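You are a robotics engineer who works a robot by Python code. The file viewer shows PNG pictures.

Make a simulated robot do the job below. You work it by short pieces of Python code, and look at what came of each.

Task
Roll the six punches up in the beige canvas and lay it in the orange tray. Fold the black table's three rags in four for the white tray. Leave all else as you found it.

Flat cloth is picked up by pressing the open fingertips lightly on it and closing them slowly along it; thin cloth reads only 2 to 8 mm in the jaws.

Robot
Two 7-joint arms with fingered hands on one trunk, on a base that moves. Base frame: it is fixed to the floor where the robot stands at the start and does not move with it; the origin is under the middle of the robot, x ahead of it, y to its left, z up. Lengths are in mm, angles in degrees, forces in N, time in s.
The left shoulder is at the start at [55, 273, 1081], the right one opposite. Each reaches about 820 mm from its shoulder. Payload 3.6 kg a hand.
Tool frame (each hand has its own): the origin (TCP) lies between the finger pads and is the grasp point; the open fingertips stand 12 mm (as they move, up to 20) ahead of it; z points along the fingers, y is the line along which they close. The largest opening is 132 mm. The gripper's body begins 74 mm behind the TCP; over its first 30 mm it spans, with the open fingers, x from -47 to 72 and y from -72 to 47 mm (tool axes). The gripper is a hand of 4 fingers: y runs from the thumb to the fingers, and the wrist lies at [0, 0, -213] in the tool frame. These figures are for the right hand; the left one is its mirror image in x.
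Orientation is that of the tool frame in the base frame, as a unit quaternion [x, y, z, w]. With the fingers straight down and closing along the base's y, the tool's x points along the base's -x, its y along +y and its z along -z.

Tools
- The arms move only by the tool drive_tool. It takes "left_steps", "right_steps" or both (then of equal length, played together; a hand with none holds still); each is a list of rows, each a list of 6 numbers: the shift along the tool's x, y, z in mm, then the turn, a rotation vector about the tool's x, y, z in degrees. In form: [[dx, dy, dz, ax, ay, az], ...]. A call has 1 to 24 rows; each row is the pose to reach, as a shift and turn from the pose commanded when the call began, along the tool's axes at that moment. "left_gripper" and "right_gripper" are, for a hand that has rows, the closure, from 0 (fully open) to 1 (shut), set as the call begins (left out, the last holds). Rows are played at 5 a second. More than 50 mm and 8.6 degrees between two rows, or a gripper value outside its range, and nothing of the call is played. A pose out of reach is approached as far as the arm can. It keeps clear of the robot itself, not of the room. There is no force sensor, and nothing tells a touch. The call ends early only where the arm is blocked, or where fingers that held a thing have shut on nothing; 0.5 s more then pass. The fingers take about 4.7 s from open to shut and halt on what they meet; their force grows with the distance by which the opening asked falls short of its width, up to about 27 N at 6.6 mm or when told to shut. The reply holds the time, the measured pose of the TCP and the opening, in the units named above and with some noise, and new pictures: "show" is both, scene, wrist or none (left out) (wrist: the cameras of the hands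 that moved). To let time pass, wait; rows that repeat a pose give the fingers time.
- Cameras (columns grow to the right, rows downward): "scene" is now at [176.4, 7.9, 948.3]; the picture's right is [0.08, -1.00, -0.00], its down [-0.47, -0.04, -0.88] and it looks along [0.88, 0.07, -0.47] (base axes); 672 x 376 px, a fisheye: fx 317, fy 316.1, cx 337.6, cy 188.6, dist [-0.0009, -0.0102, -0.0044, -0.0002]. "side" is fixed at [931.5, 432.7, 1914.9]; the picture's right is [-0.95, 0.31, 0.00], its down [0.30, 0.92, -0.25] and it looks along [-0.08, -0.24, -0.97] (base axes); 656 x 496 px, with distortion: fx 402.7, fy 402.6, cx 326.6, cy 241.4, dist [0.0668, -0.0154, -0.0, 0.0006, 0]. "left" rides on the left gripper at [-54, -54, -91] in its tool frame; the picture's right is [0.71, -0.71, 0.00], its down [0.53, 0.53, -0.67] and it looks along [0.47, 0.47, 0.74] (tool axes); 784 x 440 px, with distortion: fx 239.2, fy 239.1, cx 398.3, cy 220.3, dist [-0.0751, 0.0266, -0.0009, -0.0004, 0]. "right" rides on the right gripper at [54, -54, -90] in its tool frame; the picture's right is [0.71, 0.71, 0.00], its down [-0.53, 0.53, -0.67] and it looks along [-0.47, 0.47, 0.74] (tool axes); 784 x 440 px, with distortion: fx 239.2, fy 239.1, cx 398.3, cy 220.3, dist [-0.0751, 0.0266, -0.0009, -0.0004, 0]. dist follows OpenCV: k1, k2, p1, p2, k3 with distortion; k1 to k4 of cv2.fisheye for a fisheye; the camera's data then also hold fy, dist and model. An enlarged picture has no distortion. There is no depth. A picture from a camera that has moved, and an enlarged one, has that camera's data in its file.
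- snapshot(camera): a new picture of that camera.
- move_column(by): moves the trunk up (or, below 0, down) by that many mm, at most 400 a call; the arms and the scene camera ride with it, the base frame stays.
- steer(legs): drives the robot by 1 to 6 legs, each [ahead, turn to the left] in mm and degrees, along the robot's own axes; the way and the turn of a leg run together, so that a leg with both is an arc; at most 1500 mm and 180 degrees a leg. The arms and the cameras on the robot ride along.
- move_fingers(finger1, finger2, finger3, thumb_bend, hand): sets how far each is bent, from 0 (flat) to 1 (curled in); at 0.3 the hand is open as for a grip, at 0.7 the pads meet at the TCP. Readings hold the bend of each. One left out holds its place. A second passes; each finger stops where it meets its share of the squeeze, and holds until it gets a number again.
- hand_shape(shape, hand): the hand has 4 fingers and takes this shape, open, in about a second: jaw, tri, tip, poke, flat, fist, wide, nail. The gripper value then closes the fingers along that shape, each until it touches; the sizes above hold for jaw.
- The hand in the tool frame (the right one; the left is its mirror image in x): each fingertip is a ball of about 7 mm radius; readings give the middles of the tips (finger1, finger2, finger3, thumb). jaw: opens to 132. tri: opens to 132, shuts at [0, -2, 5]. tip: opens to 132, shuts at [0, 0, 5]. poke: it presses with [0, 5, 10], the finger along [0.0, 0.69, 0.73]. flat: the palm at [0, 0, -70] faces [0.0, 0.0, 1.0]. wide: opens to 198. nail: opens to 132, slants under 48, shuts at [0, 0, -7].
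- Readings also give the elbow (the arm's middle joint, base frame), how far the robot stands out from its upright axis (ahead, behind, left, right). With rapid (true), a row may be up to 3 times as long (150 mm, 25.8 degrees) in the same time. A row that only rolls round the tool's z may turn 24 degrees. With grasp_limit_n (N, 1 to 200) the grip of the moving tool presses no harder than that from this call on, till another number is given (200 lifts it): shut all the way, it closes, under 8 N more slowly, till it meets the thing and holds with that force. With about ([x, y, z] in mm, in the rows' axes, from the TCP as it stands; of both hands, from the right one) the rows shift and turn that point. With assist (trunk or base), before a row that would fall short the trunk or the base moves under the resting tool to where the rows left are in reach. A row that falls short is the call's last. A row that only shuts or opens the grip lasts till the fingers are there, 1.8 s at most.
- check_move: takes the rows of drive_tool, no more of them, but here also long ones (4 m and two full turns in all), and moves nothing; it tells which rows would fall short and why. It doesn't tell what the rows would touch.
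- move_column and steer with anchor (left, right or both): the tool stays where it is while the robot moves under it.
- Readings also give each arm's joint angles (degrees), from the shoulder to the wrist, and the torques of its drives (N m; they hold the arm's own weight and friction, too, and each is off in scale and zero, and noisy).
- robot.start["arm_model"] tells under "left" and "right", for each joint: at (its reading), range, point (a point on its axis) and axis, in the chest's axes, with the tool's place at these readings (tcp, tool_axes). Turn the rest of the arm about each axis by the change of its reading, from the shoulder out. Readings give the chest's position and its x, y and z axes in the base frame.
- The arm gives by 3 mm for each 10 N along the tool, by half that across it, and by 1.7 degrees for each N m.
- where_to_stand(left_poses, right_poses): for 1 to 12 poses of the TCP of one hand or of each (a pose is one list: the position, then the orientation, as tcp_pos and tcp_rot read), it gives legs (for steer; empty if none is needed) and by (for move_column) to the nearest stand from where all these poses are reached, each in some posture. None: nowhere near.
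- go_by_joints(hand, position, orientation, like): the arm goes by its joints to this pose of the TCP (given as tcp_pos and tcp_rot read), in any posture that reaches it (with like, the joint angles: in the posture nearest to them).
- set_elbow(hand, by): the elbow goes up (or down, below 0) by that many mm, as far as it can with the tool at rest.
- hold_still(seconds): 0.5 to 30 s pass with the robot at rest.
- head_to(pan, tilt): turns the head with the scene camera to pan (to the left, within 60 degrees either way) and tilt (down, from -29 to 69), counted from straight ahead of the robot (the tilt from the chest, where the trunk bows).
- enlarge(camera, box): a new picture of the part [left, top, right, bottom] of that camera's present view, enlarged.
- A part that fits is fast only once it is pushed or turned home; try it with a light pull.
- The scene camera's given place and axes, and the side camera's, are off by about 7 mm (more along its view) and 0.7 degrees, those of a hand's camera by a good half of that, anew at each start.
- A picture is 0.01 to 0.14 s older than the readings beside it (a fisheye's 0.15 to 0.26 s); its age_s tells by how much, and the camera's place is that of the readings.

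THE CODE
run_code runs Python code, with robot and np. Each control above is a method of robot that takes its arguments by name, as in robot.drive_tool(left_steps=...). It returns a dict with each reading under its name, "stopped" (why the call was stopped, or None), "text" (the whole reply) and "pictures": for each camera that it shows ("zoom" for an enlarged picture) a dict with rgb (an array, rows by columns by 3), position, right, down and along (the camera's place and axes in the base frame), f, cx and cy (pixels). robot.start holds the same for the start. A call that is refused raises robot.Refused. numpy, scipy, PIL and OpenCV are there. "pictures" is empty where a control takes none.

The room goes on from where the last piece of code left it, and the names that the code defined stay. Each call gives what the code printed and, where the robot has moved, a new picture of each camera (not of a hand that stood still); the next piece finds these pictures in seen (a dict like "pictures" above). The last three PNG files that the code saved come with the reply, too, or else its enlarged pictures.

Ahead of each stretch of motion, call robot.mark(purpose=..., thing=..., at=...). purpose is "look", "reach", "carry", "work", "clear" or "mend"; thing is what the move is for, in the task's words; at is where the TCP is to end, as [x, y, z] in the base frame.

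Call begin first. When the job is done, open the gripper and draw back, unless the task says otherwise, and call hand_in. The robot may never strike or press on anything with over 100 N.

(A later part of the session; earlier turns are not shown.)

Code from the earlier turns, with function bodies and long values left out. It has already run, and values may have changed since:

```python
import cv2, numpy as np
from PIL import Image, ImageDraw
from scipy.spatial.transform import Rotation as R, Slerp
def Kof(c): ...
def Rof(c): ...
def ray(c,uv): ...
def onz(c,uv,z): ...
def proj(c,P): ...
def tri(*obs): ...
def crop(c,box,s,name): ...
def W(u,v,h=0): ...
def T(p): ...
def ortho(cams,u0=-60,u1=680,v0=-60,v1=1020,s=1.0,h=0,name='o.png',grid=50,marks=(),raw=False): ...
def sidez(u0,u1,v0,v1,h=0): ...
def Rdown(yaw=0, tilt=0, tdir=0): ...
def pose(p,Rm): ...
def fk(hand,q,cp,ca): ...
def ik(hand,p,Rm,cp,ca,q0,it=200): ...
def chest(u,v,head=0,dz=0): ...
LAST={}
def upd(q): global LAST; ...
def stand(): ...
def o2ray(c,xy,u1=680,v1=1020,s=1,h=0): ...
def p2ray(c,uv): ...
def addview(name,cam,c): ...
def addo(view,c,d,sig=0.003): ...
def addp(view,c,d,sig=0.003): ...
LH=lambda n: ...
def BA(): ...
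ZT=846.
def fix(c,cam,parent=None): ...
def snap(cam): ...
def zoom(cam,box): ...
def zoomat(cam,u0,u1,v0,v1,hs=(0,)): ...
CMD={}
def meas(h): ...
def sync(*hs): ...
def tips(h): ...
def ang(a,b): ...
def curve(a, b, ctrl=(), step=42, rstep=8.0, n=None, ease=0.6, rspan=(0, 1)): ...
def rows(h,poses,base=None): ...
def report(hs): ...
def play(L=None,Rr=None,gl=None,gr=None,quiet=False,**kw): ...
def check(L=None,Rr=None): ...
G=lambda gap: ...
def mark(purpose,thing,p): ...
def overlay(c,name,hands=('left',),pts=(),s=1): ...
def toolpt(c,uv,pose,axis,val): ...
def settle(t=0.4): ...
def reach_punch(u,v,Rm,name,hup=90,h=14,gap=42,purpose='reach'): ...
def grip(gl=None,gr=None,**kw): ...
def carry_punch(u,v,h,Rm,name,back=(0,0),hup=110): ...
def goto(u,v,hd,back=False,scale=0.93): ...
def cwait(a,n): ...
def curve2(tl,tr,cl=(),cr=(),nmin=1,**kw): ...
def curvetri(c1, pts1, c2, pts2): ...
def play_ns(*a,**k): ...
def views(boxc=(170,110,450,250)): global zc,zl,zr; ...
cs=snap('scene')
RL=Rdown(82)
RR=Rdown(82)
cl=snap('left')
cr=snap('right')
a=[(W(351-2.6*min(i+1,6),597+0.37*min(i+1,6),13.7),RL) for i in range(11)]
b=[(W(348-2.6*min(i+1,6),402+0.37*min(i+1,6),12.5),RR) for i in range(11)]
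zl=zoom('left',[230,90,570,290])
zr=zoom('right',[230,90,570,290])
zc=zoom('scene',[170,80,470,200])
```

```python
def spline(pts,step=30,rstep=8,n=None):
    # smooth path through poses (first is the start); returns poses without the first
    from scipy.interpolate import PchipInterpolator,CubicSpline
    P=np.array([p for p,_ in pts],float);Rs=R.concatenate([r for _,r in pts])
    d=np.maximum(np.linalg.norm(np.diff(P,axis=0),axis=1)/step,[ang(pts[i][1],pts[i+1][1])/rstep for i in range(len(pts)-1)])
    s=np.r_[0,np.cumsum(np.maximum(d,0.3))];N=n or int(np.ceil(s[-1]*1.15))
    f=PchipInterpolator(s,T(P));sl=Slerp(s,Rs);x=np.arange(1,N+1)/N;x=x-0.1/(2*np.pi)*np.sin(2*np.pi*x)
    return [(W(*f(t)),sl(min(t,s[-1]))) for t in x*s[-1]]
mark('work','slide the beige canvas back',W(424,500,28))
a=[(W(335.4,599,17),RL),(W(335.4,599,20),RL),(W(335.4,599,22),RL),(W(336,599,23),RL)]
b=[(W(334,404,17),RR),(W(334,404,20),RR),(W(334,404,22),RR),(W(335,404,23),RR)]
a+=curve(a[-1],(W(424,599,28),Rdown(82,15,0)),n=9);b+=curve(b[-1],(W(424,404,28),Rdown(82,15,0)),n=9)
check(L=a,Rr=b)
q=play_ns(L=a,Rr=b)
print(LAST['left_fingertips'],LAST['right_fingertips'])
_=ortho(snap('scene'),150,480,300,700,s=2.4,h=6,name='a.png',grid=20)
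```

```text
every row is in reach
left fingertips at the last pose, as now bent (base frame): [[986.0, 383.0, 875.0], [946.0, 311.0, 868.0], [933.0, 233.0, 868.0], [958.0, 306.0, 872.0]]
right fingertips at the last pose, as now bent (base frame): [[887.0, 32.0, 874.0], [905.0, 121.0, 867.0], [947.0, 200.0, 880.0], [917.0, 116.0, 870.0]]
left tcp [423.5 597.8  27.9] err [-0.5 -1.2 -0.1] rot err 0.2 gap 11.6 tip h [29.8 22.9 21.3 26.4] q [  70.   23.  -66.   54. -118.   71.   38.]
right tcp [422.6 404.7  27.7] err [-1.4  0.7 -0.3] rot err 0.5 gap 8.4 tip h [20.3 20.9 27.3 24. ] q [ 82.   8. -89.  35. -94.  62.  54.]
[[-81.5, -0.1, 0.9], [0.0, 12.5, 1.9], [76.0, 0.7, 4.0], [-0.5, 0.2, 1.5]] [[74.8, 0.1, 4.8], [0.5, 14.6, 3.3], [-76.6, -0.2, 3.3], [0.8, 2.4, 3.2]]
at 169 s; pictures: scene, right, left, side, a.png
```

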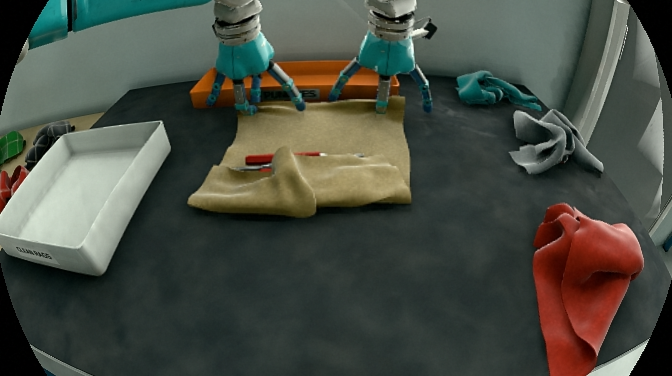

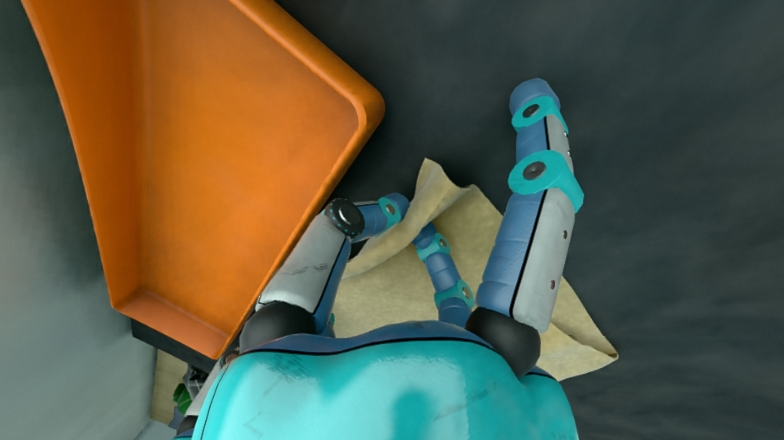

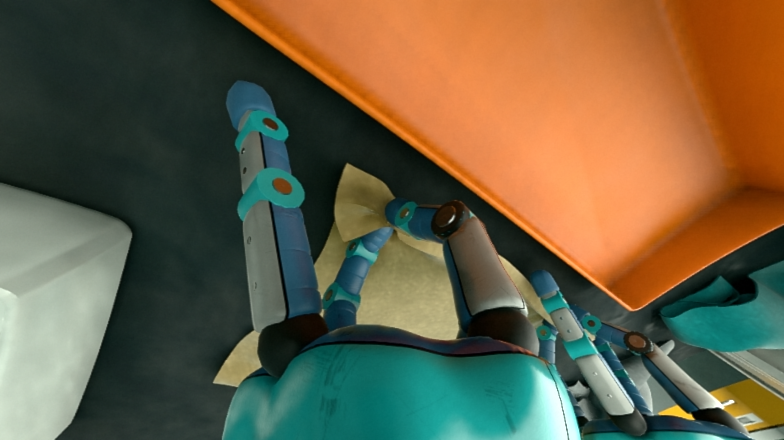

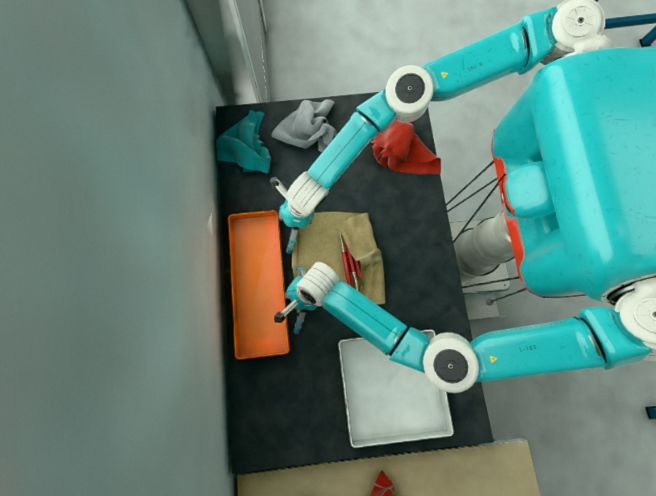

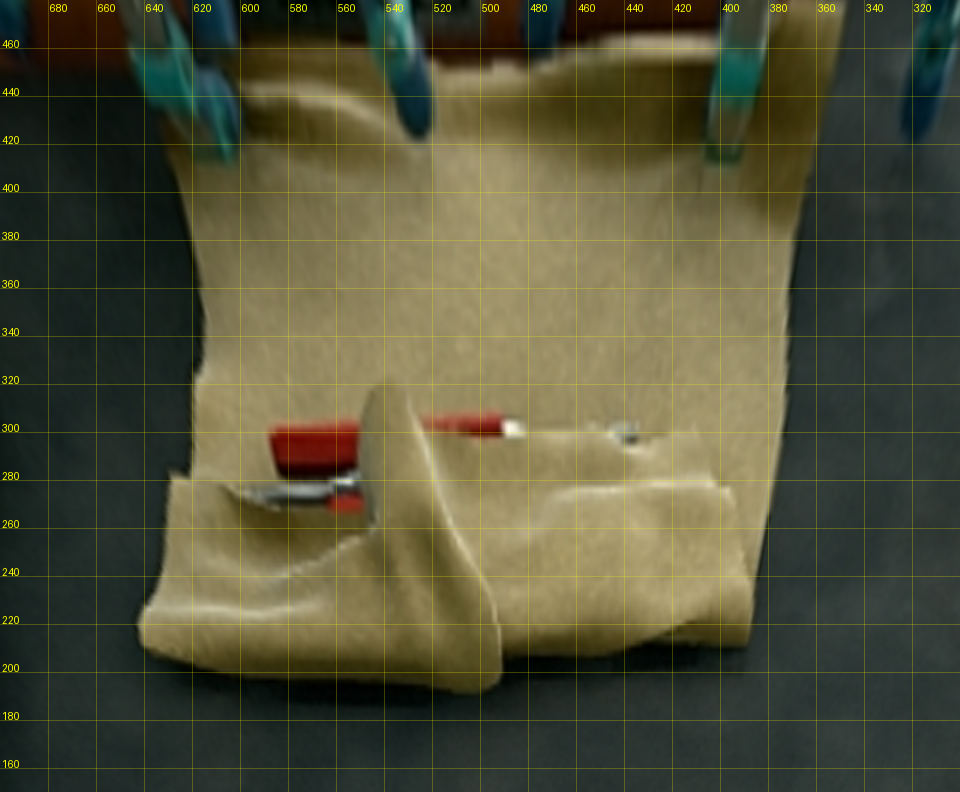

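```python
mark('work','wrap the long end of the canvas over the punches',W(145,500,40))
wp=[(412,58,12),(370,103,6),(310,120,0),(255,108,0),(212,78,0),(175,60,0),(146,40,0)]
a=spline([CMD['left']]+[(W(u,597,h),Rdown(82,t,0)) for u,h,t in wp],n=17)
b=spline([CMD['right']]+[(W(u,405,h),Rdown(82,t,0)) for u,h,t in wp],n=17)
check(L=a,Rr=b)
q=play_ns(L=a,Rr=b)
print(LAST['left_fingertips'],LAST['right_fingertips'])
zl=zoom('left',[230,0,700,330]);overlay(zl,'a.png',hands=())
zr=zoom('right',[100,0,570,330]);overlay(zr,'b.png',hands=())
```

```text
every row is in reach
left fingertips at the last pose, as now bent (base frame): [[713.0, 438.0, 883.0], [673.0, 366.0, 883.0], [660.0, 290.0, 881.0], [685.0, 362.0, 883.0]]
right fingertips at the last pose, as now bent (base frame): [[620.0, 104.0, 882.0], [632.0, 179.0, 883.0], [672.0, 246.0, 882.0], [644.0, 175.0, 883.0]]
left tcp [146.7 596.4  39.6] err [ 0.7 -0.6 -0.4] rot err 0.1 gap 11.6 tip h [38.7 37.7 35.6 38.1] q [  55.   40.  -67.  118. -115.   94.   77.]
right tcp [146.4 405.7  39.6] err [ 0.4  0.7 -0.4] rot err 0.2 gap 8.4 tip h [34.6 36.3 36.5 36.4] q [  83.   30.  -94.  109. -101.   70.  105.]
[[-81.5, -0.1, 0.9], [0.0, 12.5, 1.9], [76.0, 0.7, 4.0], [-0.5, 0.2, 1.5]] [[74.8, 0.1, 4.8], [0.5, 14.6, 3.3], [-76.6, -0.2, 3.3], [0.8, 2.4, 3.2]]
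at 172 s; pictures: scene, right, left, side, a.png, b.png
```

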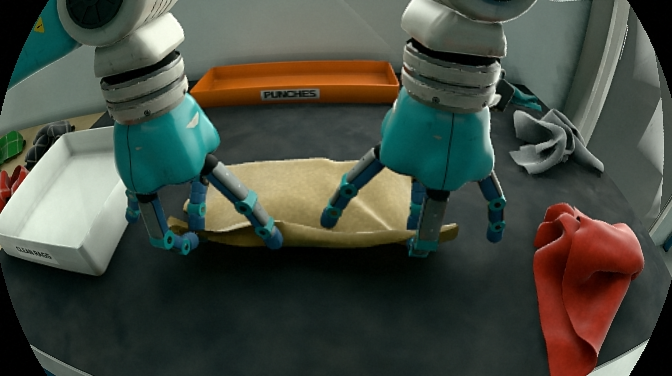

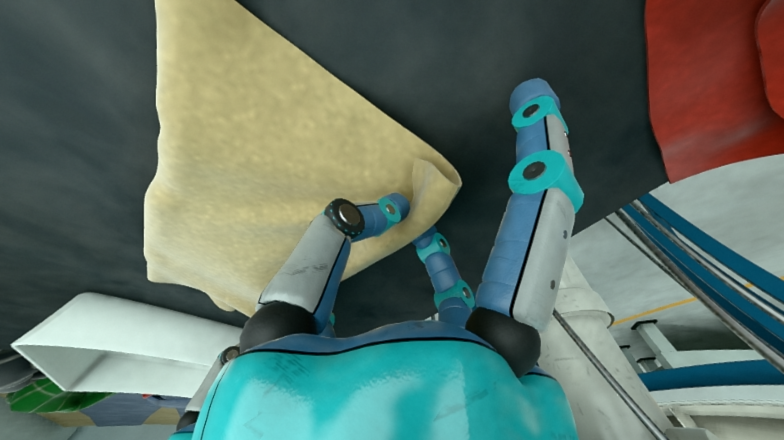

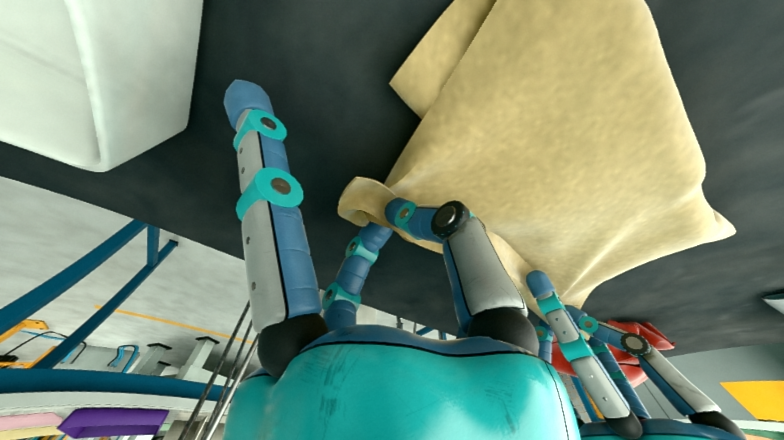

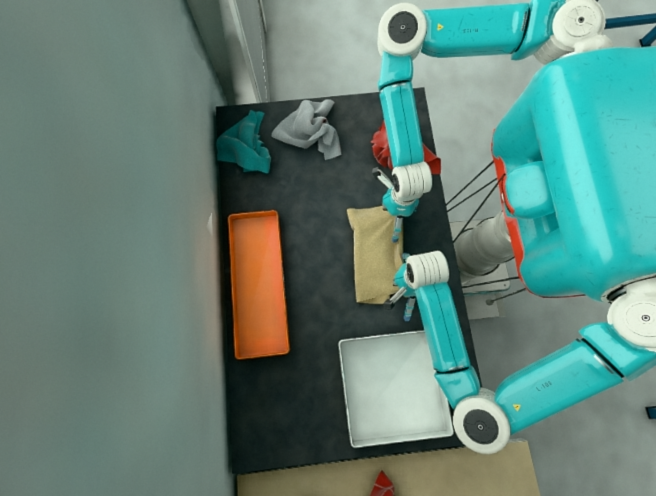

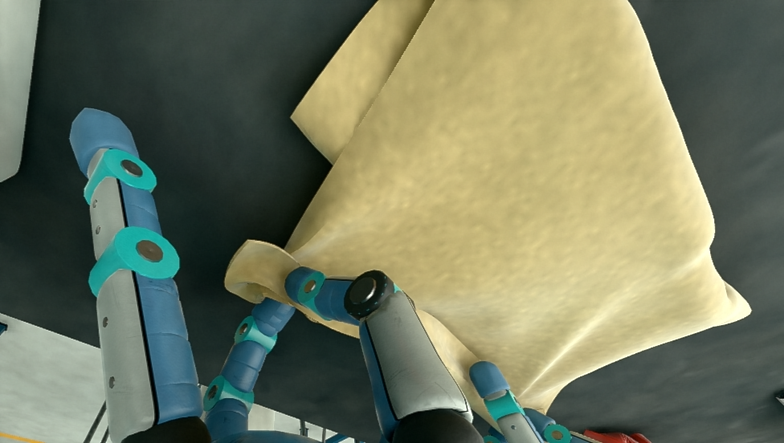

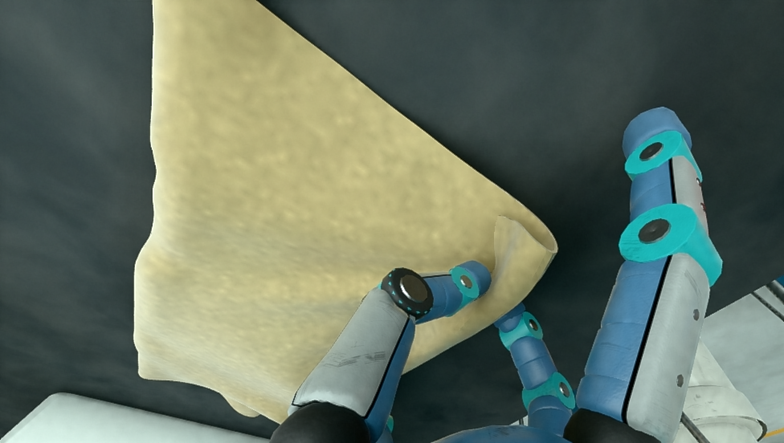

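```python
zs_=zoomat('side',60,360,330,680)
_=ortho(zs_,60,360,330,680,s=2.8,h=12,name='a.png',grid=20)
print('inner fold L',T(onz(zl,(291,118),ZT+8)),T(onz(zl,(333,165),ZT+8)))
```

```text
inner fold L [187.  631.6   8. ] [183.7 608.7   8. ]
at 172 s; pictures: a.png
```

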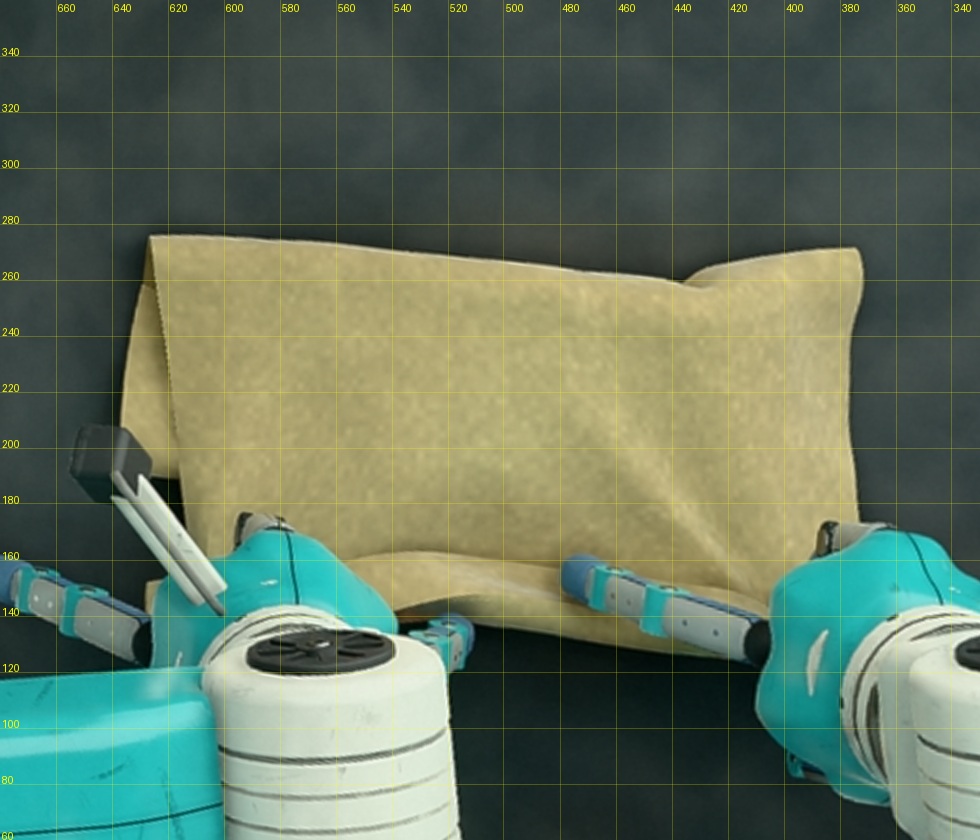

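```python
RL=Rdown(82);RR=Rdown(82)
q=play_ns(L=[(W(140,602,33),RL),(W(134,605,26),RL),(W(132,606,23),RL)],Rr=[(W(145,404,33),RR),(W(143,403,26),RR),(W(142,403,23),RR)])
mark('clear','long end of the beige canvas',W(75,500,70))
a=[(W(132-d,606,h),RL) for d,h in[(2,23),(6,23),(12,23),(20,23),(30,23),(42,24),(54,28),(62,42),(62,62),(55,80)]]
b=[(W(142-d,403,h),RR) for d,h in[(2,23),(7,22),(14,22),(24,22),(36,22),(50,23),(62,27),(70,40),(68,56),(60,66)]]
check(L=a,Rr=b)
q=play_ns(L=a,Rr=b,gl=G(40),gr=G(40))
_=ortho(snap('scene'),20,340,330,680,s=2.6,h=3,name='a.png',grid=20)
```

```text
left tcp [132.5 605.6  22.9] err [ 0.5 -0.4 -0.1] rot err 0.2 gap 11.6 tip h [20.2 21.  18.8 21.4] q [  52.   41.  -68.  120. -118.   92.   78.]
right tcp [142.5 403.6  22.8] err [ 0.5  0.6 -0.2] rot err 0.3 gap 8.4 tip h [17.7 19.5 19.8 19.6] q [  81.   29.  -95.  108. -103.   69.  105.]
every row is in reach
left fingertips at the last pose, as now bent (base frame): [[648.0, 462.0, 923.0], [607.0, 389.0, 923.0], [594.0, 313.0, 921.0], [620.0, 385.0, 923.0]]
right fingertips at the last pose, as now bent (base frame): [[557.0, 115.0, 908.0], [569.0, 191.0, 909.0], [609.0, 257.0, 908.0], [581.0, 186.0, 909.0]]
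left tcp [ 77.  606.6  79.5] err [-0.   0.6 -0.5] rot err 0.3 gap 39.6 tip h [85.9 74.3 87.7 74.1] q [  57.   43.  -67.  135. -111.   98.   91.]
right tcp [ 82.7 403.6  66.4] err [0.7 0.6 0.4] rot err 0.3 gap 39.2 tip h [74.7 61.2 77.3 60.5] q [  85.   30.  -92.  123. -103.   74.  118.]
at 176 s; pictures: scene, right, left, side, a.png
```

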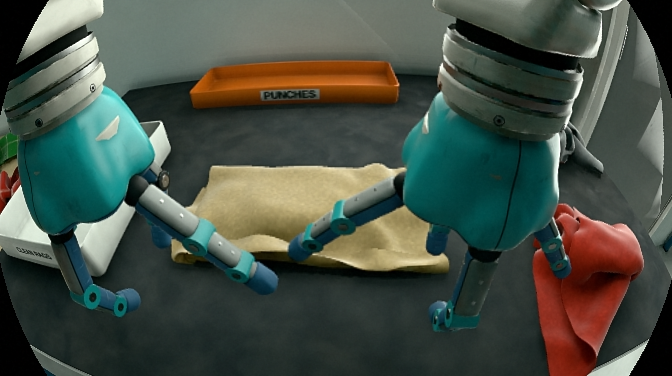

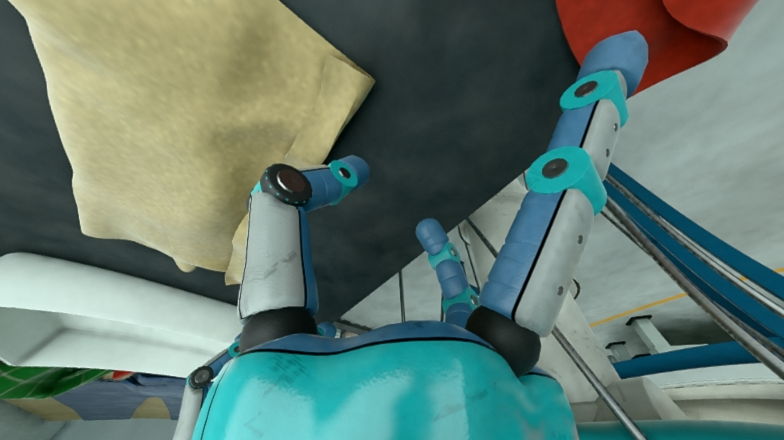

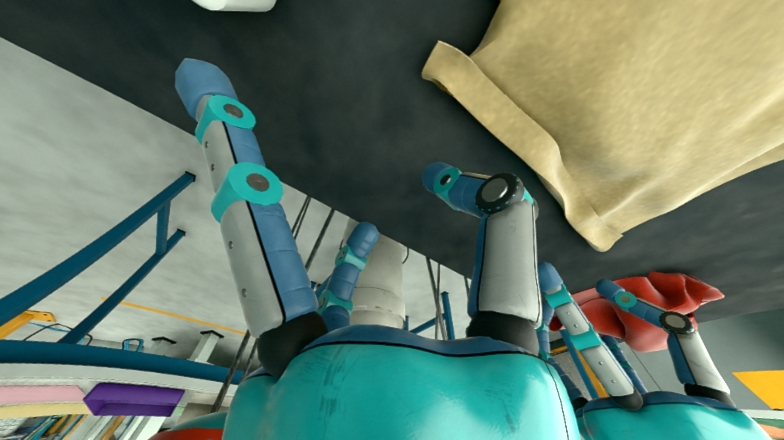

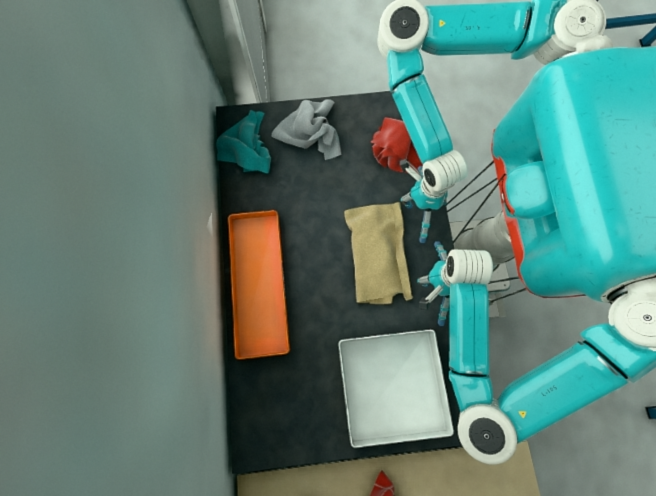

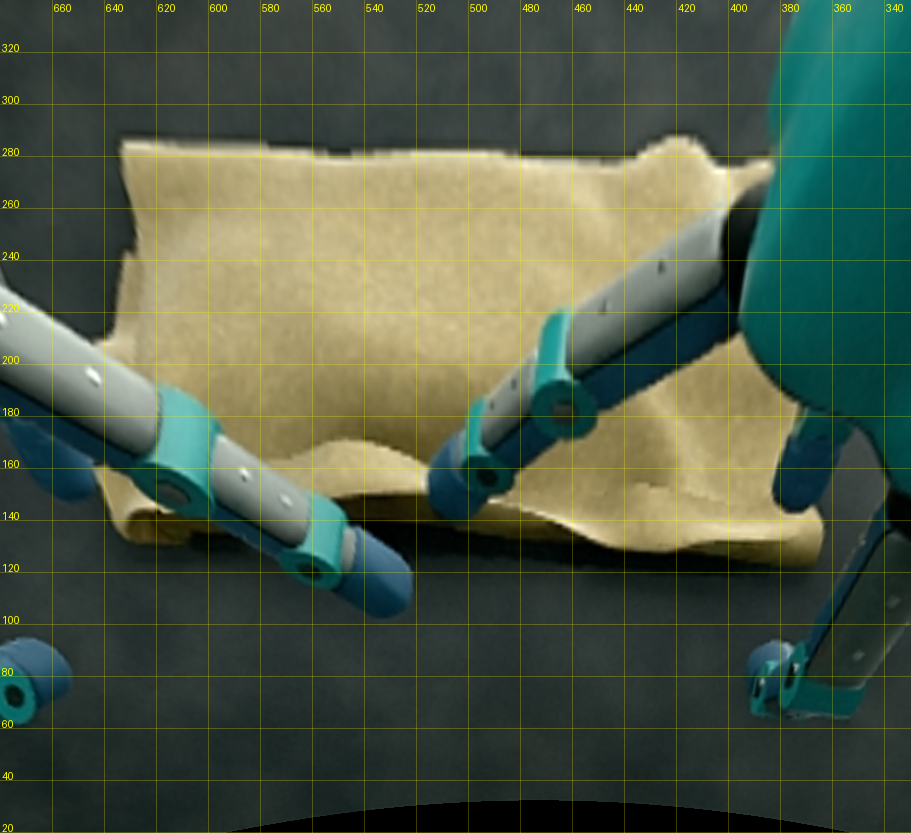

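```python
zl=zoom('left',[400,10,700,270]);overlay(zl,'a.png',hands=())
zr=zoom('right',[170,20,410,300]);overlay(zr,'b.png',hands=())
zc=zoom('scene',[150,170,470,300]);overlay(zc,'c.png',hands=())
```

```text
at 176 s; pictures: a.png, b.png, c.png
```

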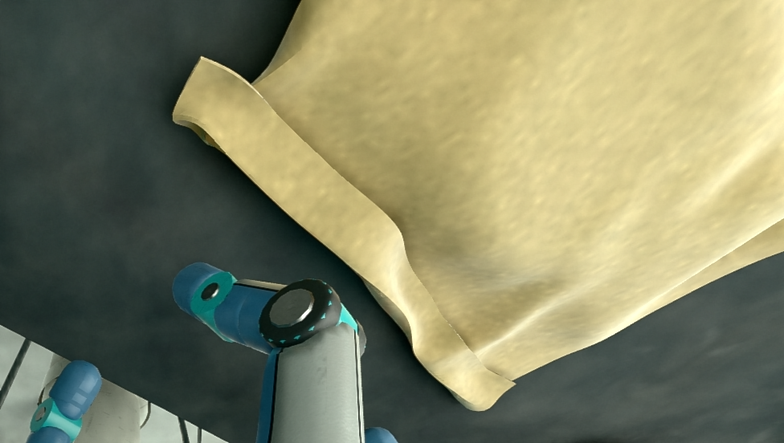

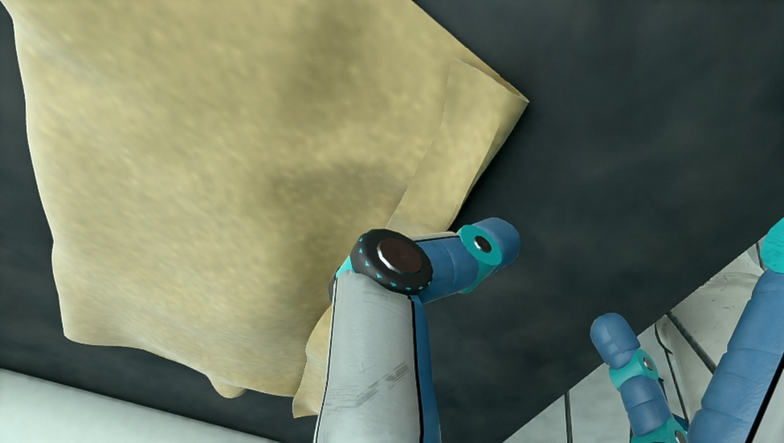

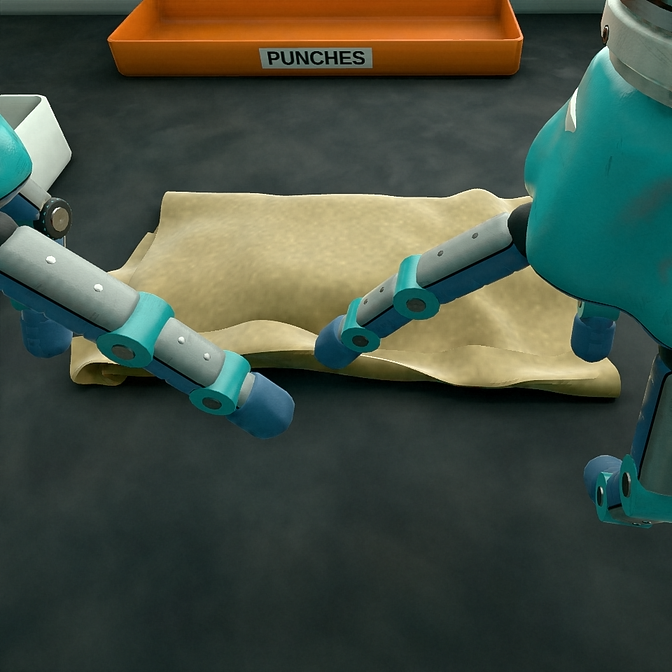

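```python
print('hem');_=curvetri(zc,[(200,331),(230,324),(260,320),(290,325),(310,333),(400,350)],zl,[(201,57),(255,88),(330,165),(375,205),(400,232),(412,270),(470,348),(516,381)])
print('F1');_=curvetri(zc,[(230,355),(260,351),(290,350),(320,352),(400,366),(460,385)],zl,[(173,120),(230,162),(300,225),(360,275),(395,305),(410,335),(430,372),(470,408)])
zs_=zoomat('side',60,360,330,680)
_=ortho(zs_,60,360,330,680,s=2.8,h=14,name='a.png',grid=20)
```

```text
hem
(200, 331) [149.8 569.8  19.3] [0.0, 0.0]
(230, 324) [150.9 554.4  23.3] [0.0, 0.0]
(260, 320) [151.4 539.4  25.6] [0.0, 0.0]
(290, 325) [150.8 525.1  22.5] [0.0, 0.0]
(310, 333) [149.7 515.7  17.5] [0.0, 0.0]
(400, 350) [144.8 471.2   9.7] [0.0, 0.0]
F1
(230, 355) [130.3 549.2  26.3] [0.0, 0.0]
(260, 351) [131.1 535.4  27.9] [0.1, 0.1]
(290, 350) [131.6 521.6  28. ] [0.0, 0.0]
(320, 352) [132.  508.1  25.9] [0.0, 0.0]
(400, 366) [127.  471.1  21.7] [0.0, 0.0]
(460, 385) [123.  443.1  12. ] [0.0, 0.0]
at 176 s; pictures: a.png
```

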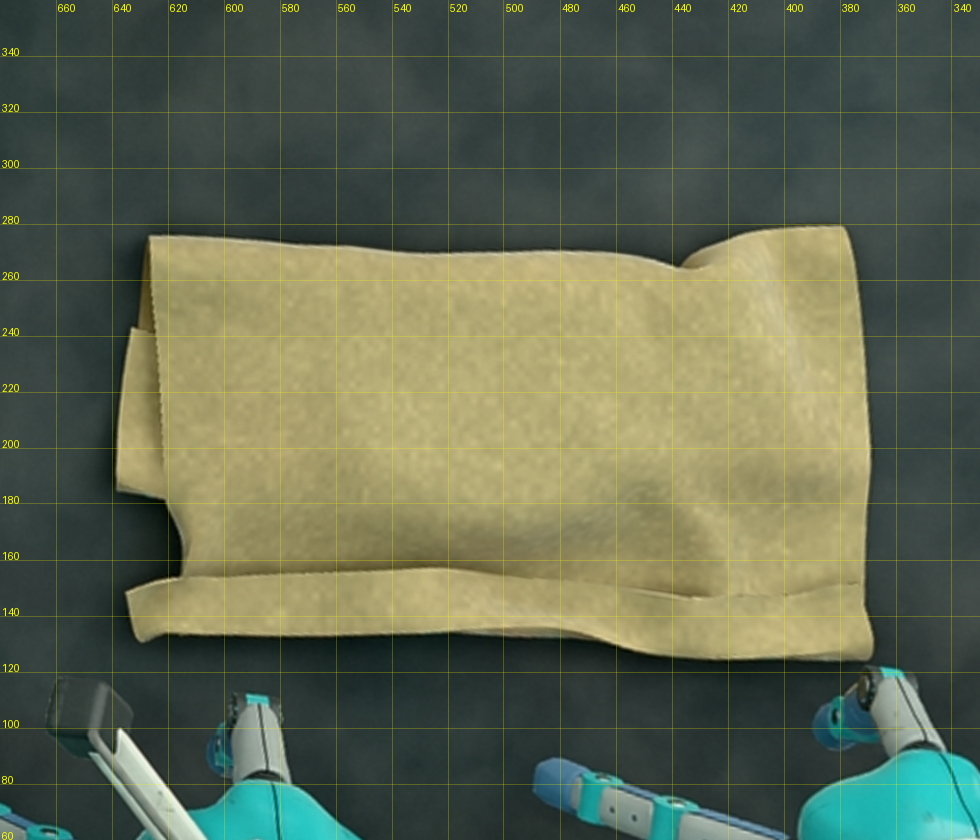

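```python
RL=Rdown(90)
mark('reach','long end of the beige canvas',W(140,532,26))
a=curve(CMD['left'],(W(141,532,50),RL),ctrl=[W(100,590,95),W(141,532,90)],n=9)+[(W(141,532,h),RL) for h in (38,30,26)]
b=curve(CMD['right'],(W(235,385,115),Rdown(50)),ctrl=[W(110,390,125)],n=9)
check(L=a,Rr=b)
q=play(L=a,Rr=b,gl=G(33))
zl=zoom('left',[260,100,560,300]);overlay(zl,'a.png',hands=())
q=play_ns(L=[CMD['left']],gl=1)
print(LAST['left_fingertips'])
zl=zoom('left',[260,100,560,300]);overlay(zl,'b.png',hands=())
```

```text
every row is in reach
left fingertips at the last pose, as now bent (base frame): [[686.0, 390.0, 877.0], [641.0, 305.0, 866.0], [647.0, 205.0, 880.0], [694.0, 294.0, 866.0]]
right fingertips at the last pose, as now bent (base frame): [[653.0, 77.0, 970.0], [712.0, 158.0, 956.0], [805.0, 196.0, 971.0], [746.0, 115.0, 955.0]]
left tcp [141.3 531.8  25.4] err [ 0.3 -0.2 -0.6] rot err 0.2 gap 32.0 tip h [34.5 20.6 32.8 19.1] q [  59.   29.  -71.  111. -117.   93.   90.]
right tcp [235.6 385.6 115. ] err [0.6 0.6 0. ] rot err 0.1 gap 39.2 tip h [123.6 109.9 125.6 109. ] q [ 87.  35. -85.  96. -89.  77. 118.]
left tcp [141.3 531.7  25.7] err [ 0.3 -0.3 -0.3] rot err 0.2 gap 0.0 tip h [27.7 17.9 27.3 18.7] q [  59.   29.  -71.  111. -117.   93.   90.]
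[[-87.1, -0.2, -2.0], [0.6, 8.7, 7.8], [85.4, 0.0, -1.6], [0.0, -2.9, 7.0]]
at 181 s; pictures: scene, right, left, side, a.png, b.png
```

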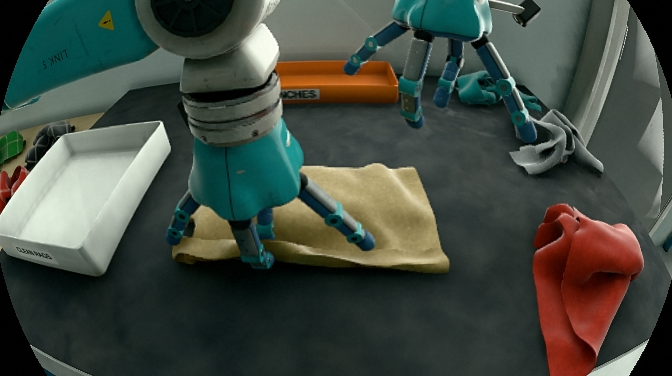

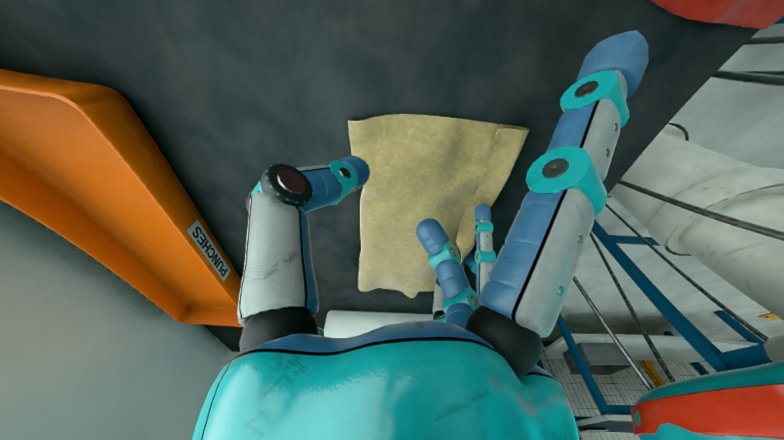

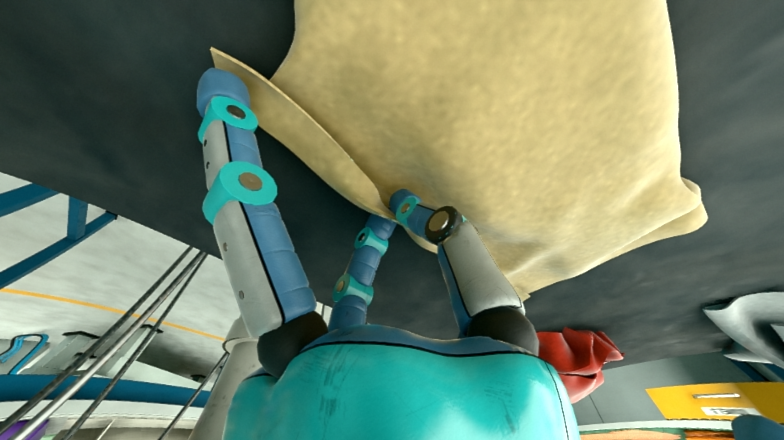

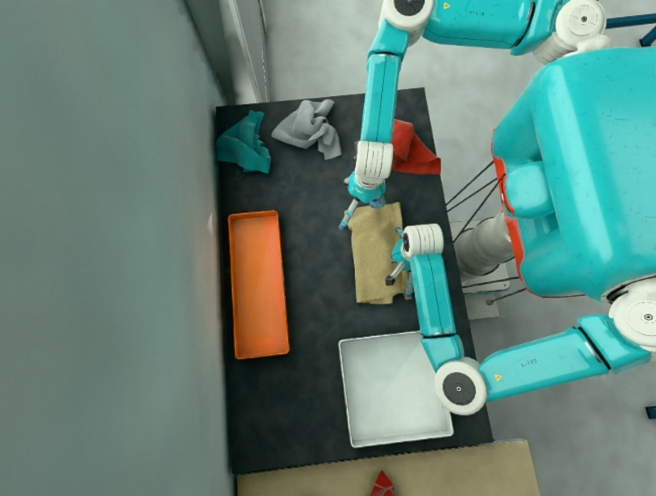

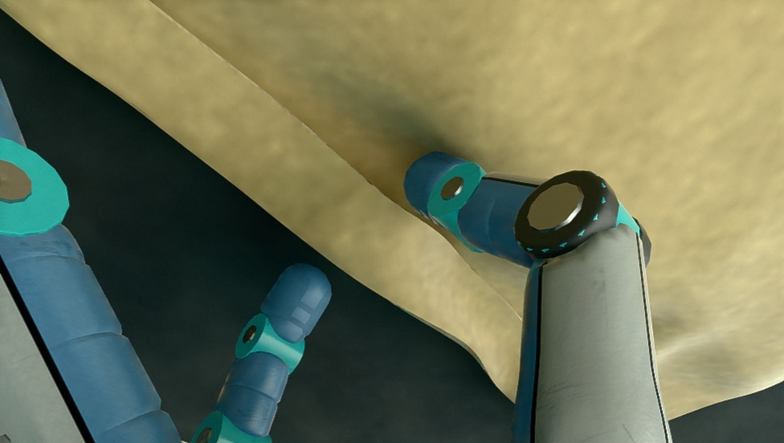

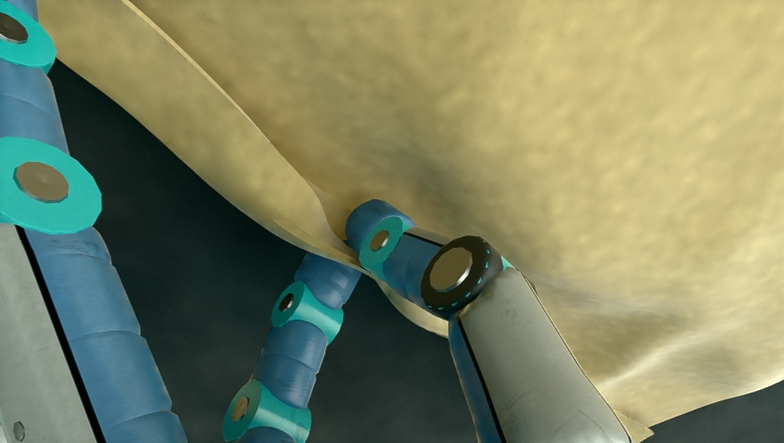

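```python
mark('work','pull out the long end of the canvas',W(94,530,32))
q=play_ns(L=curve(CMD['left'],(W(94,530,32),RL),ctrl=[W(125,531,45)],n=6))
print(LAST['left_fingertips'])
zl=zoom('left',[160,0,760,330]);overlay(zl,'a.png',hands=())
zr=zoom('right',[300,90,600,320]);Image.fromarray(zr['rgb'][::-1,::-1]).save('b.png')
zc=zoom('scene',[150,140,470,330]);overlay(zc,'c.png',hands=())
```

```text
left tcp [ 94.5 530.3  31.1] err [ 0.5  0.3 -0.9] rot err 0.2 gap 0.0 tip h [27.1 23.3 26.8 24.1] q [  57.   28.  -73.  120. -119.   96.   98.]
[[-75.0, -0.1, 4.0], [0.6, 8.7, 7.8], [74.6, 0.0, 4.3], [0.0, -2.9, 7.0]]
at 183 s; pictures: scene, left, side, a.png, b.png, c.png
```

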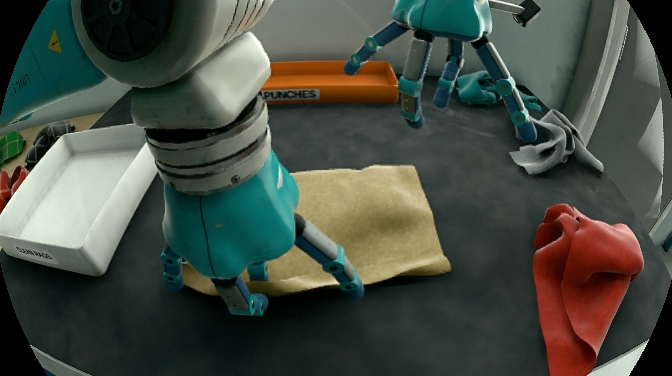

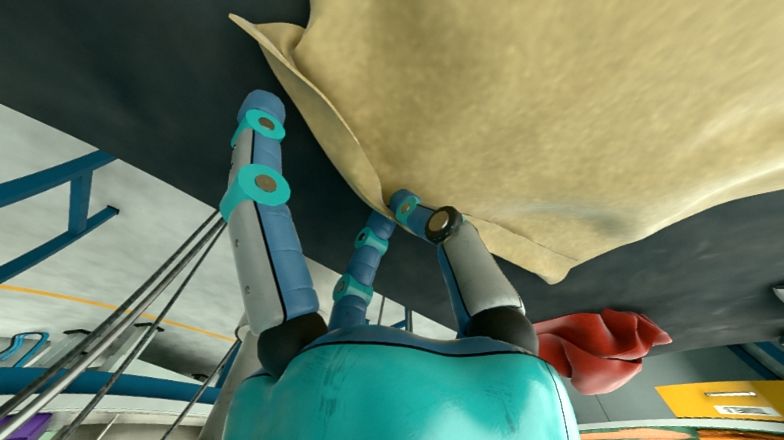

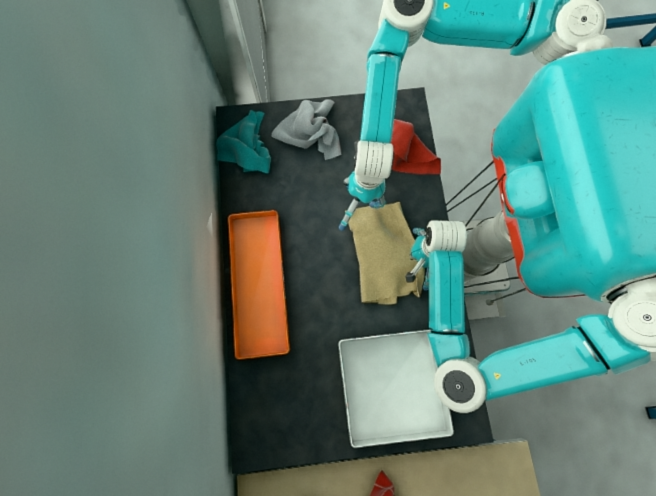

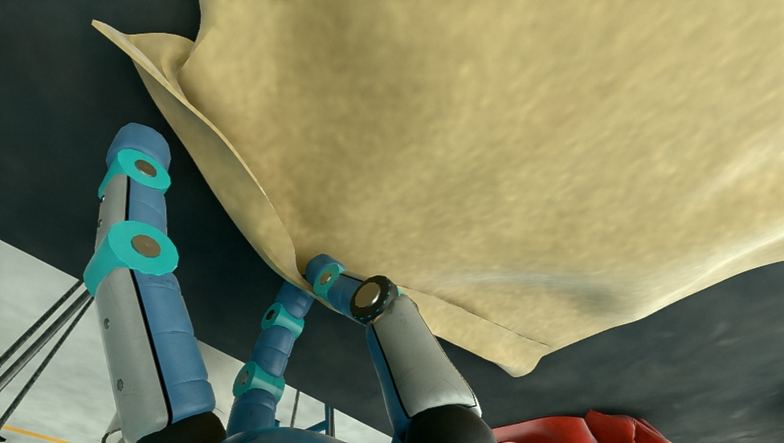

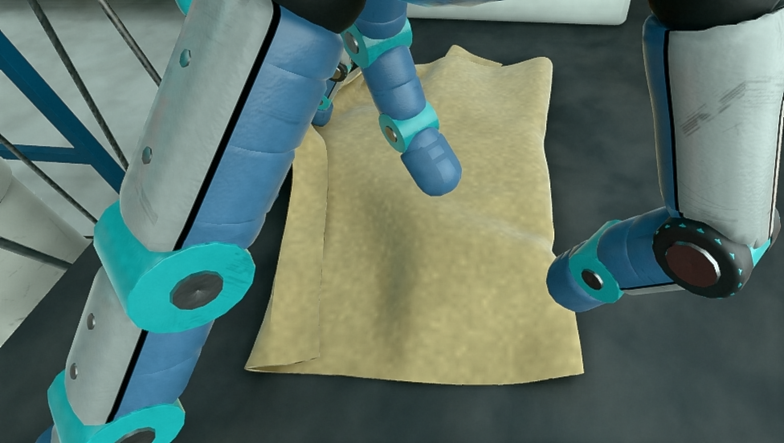

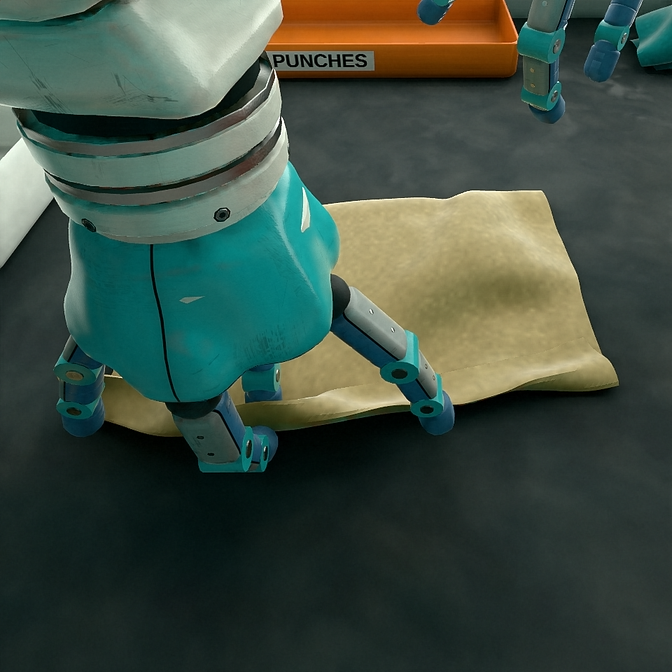

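```python
q=upd(robot.hand_shape(shape='jaw',hand='right'))
q=upd(robot.move_fingers(hand='right',finger1=0.3,finger2=0.3,finger3=0.3,thumb_bend=0.3)) if False else q
zs_=zoomat('side',60,360,330,680)
_=ortho(zs_,60,360,330,680,s=2.8,h=14,name='a.png',grid=20)
_=ortho(snap('right'),60,360,330,680,s=2.8,h=14,name='b.png',grid=20)
print(T(tips('right')))
```

```text
[[188.5 329.3 110.9]
 [180.8 431.1 108.8]
 [281.7 441.3 110.5]
 [291.1 339.2 109.9]]
at 184 s; pictures: scene, right, side, a.png, b.png
```

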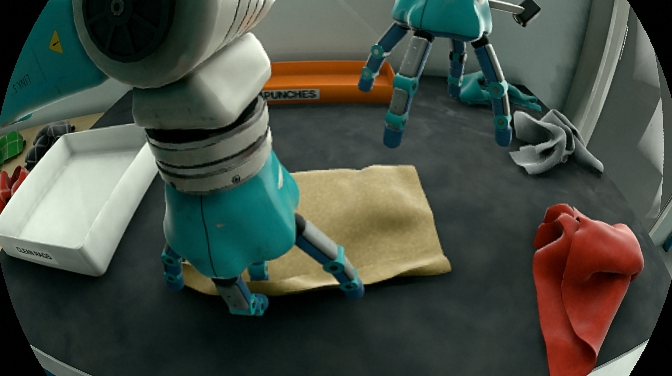

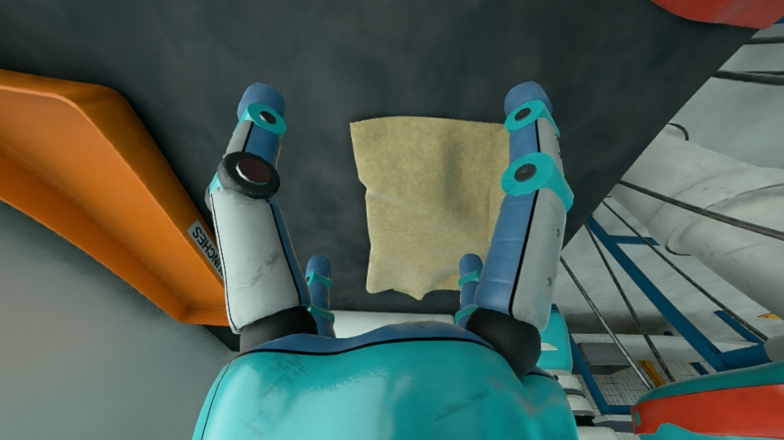

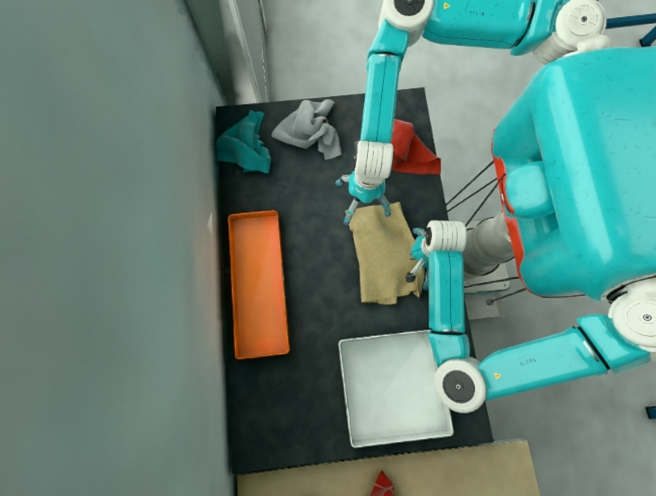

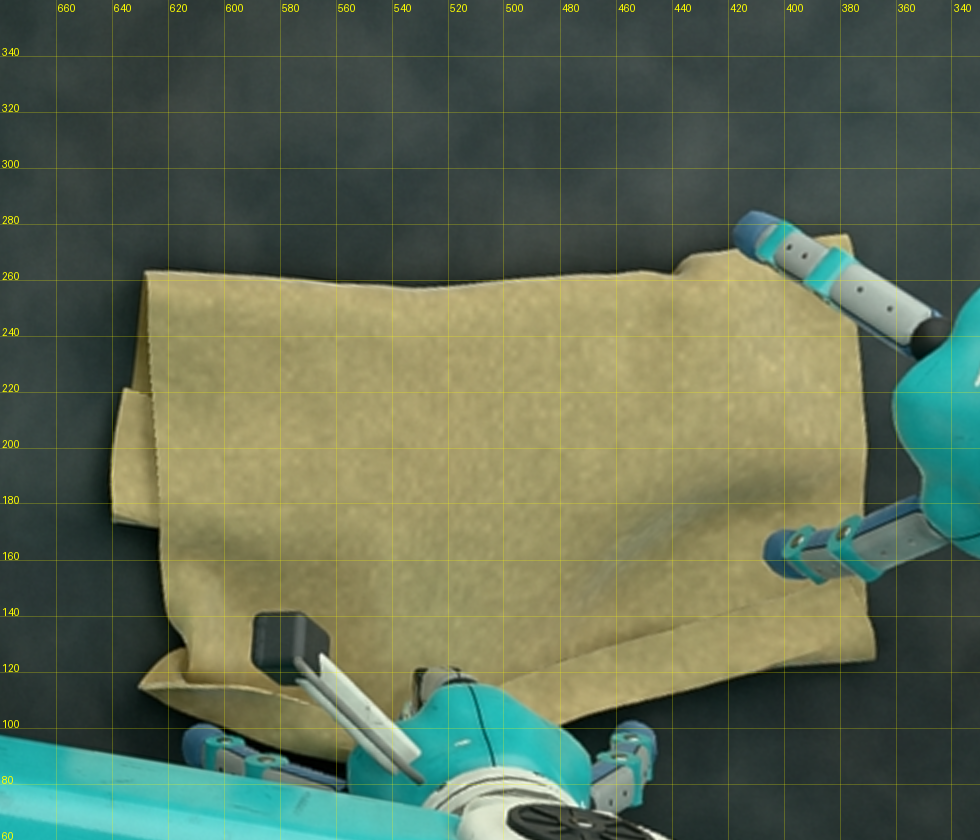

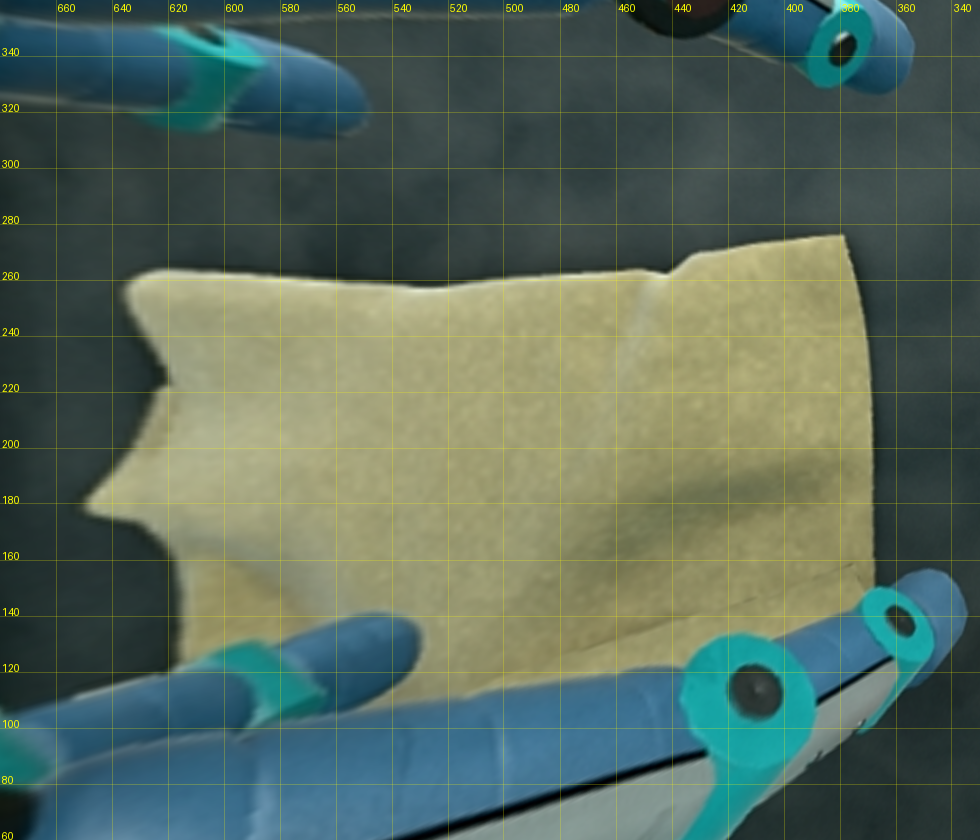

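```python
RLl=Rdown(90,14,-65)
RR=Rdown(45)
for uu in (183,190,200):
    print(uu);check(L=[(W(92,526,36),RLl),(W(92,526,36),RLl),(W(92,526,36),RLl)],Rr=[(W(uu+10,518,80),RR),(W(uu,518,40),RR),(W(uu,518,19),RR)])
```

```text
183
every row is in reach
left fingertips at the last pose, as now bent (base frame): [[634.0, 374.0, 861.0], [610.0, 303.0, 873.0], [602.0, 231.0, 894.0], [621.0, 301.0, 875.0]]
right fingertips at the last pose, as now bent (base frame): [[644.0, 237.0, 860.0], [666.0, 338.0, 860.0], [767.0, 317.0, 860.0], [745.0, 216.0, 860.0]]
190
every row is in reach
left fingertips at the last pose, as now bent (base frame): [[634.0, 374.0, 861.0], [610.0, 303.0, 873.0], [602.0, 231.0, 894.0], [621.0, 301.0, 875.0]]
right fingertips at the last pose, as now bent (base frame): [[651.0, 236.0, 860.0], [673.0, 336.0, 860.0], [773.0, 316.0, 860.0], [752.0, 215.0, 860.0]]
200
every row is in reach
left fingertips at the last pose, as now bent (base frame): [[634.0, 374.0, 861.0], [610.0, 303.0, 873.0], [602.0, 231.0, 894.0], [621.0, 301.0, 875.0]]
right fingertips at the last pose, as now bent (base frame): [[661.0, 234.0, 860.0], [683.0, 334.0, 860.0], [783.0, 314.0, 860.0], [762.0, 213.0, 860.0]]
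at 184 s; pictures: scene, side
```

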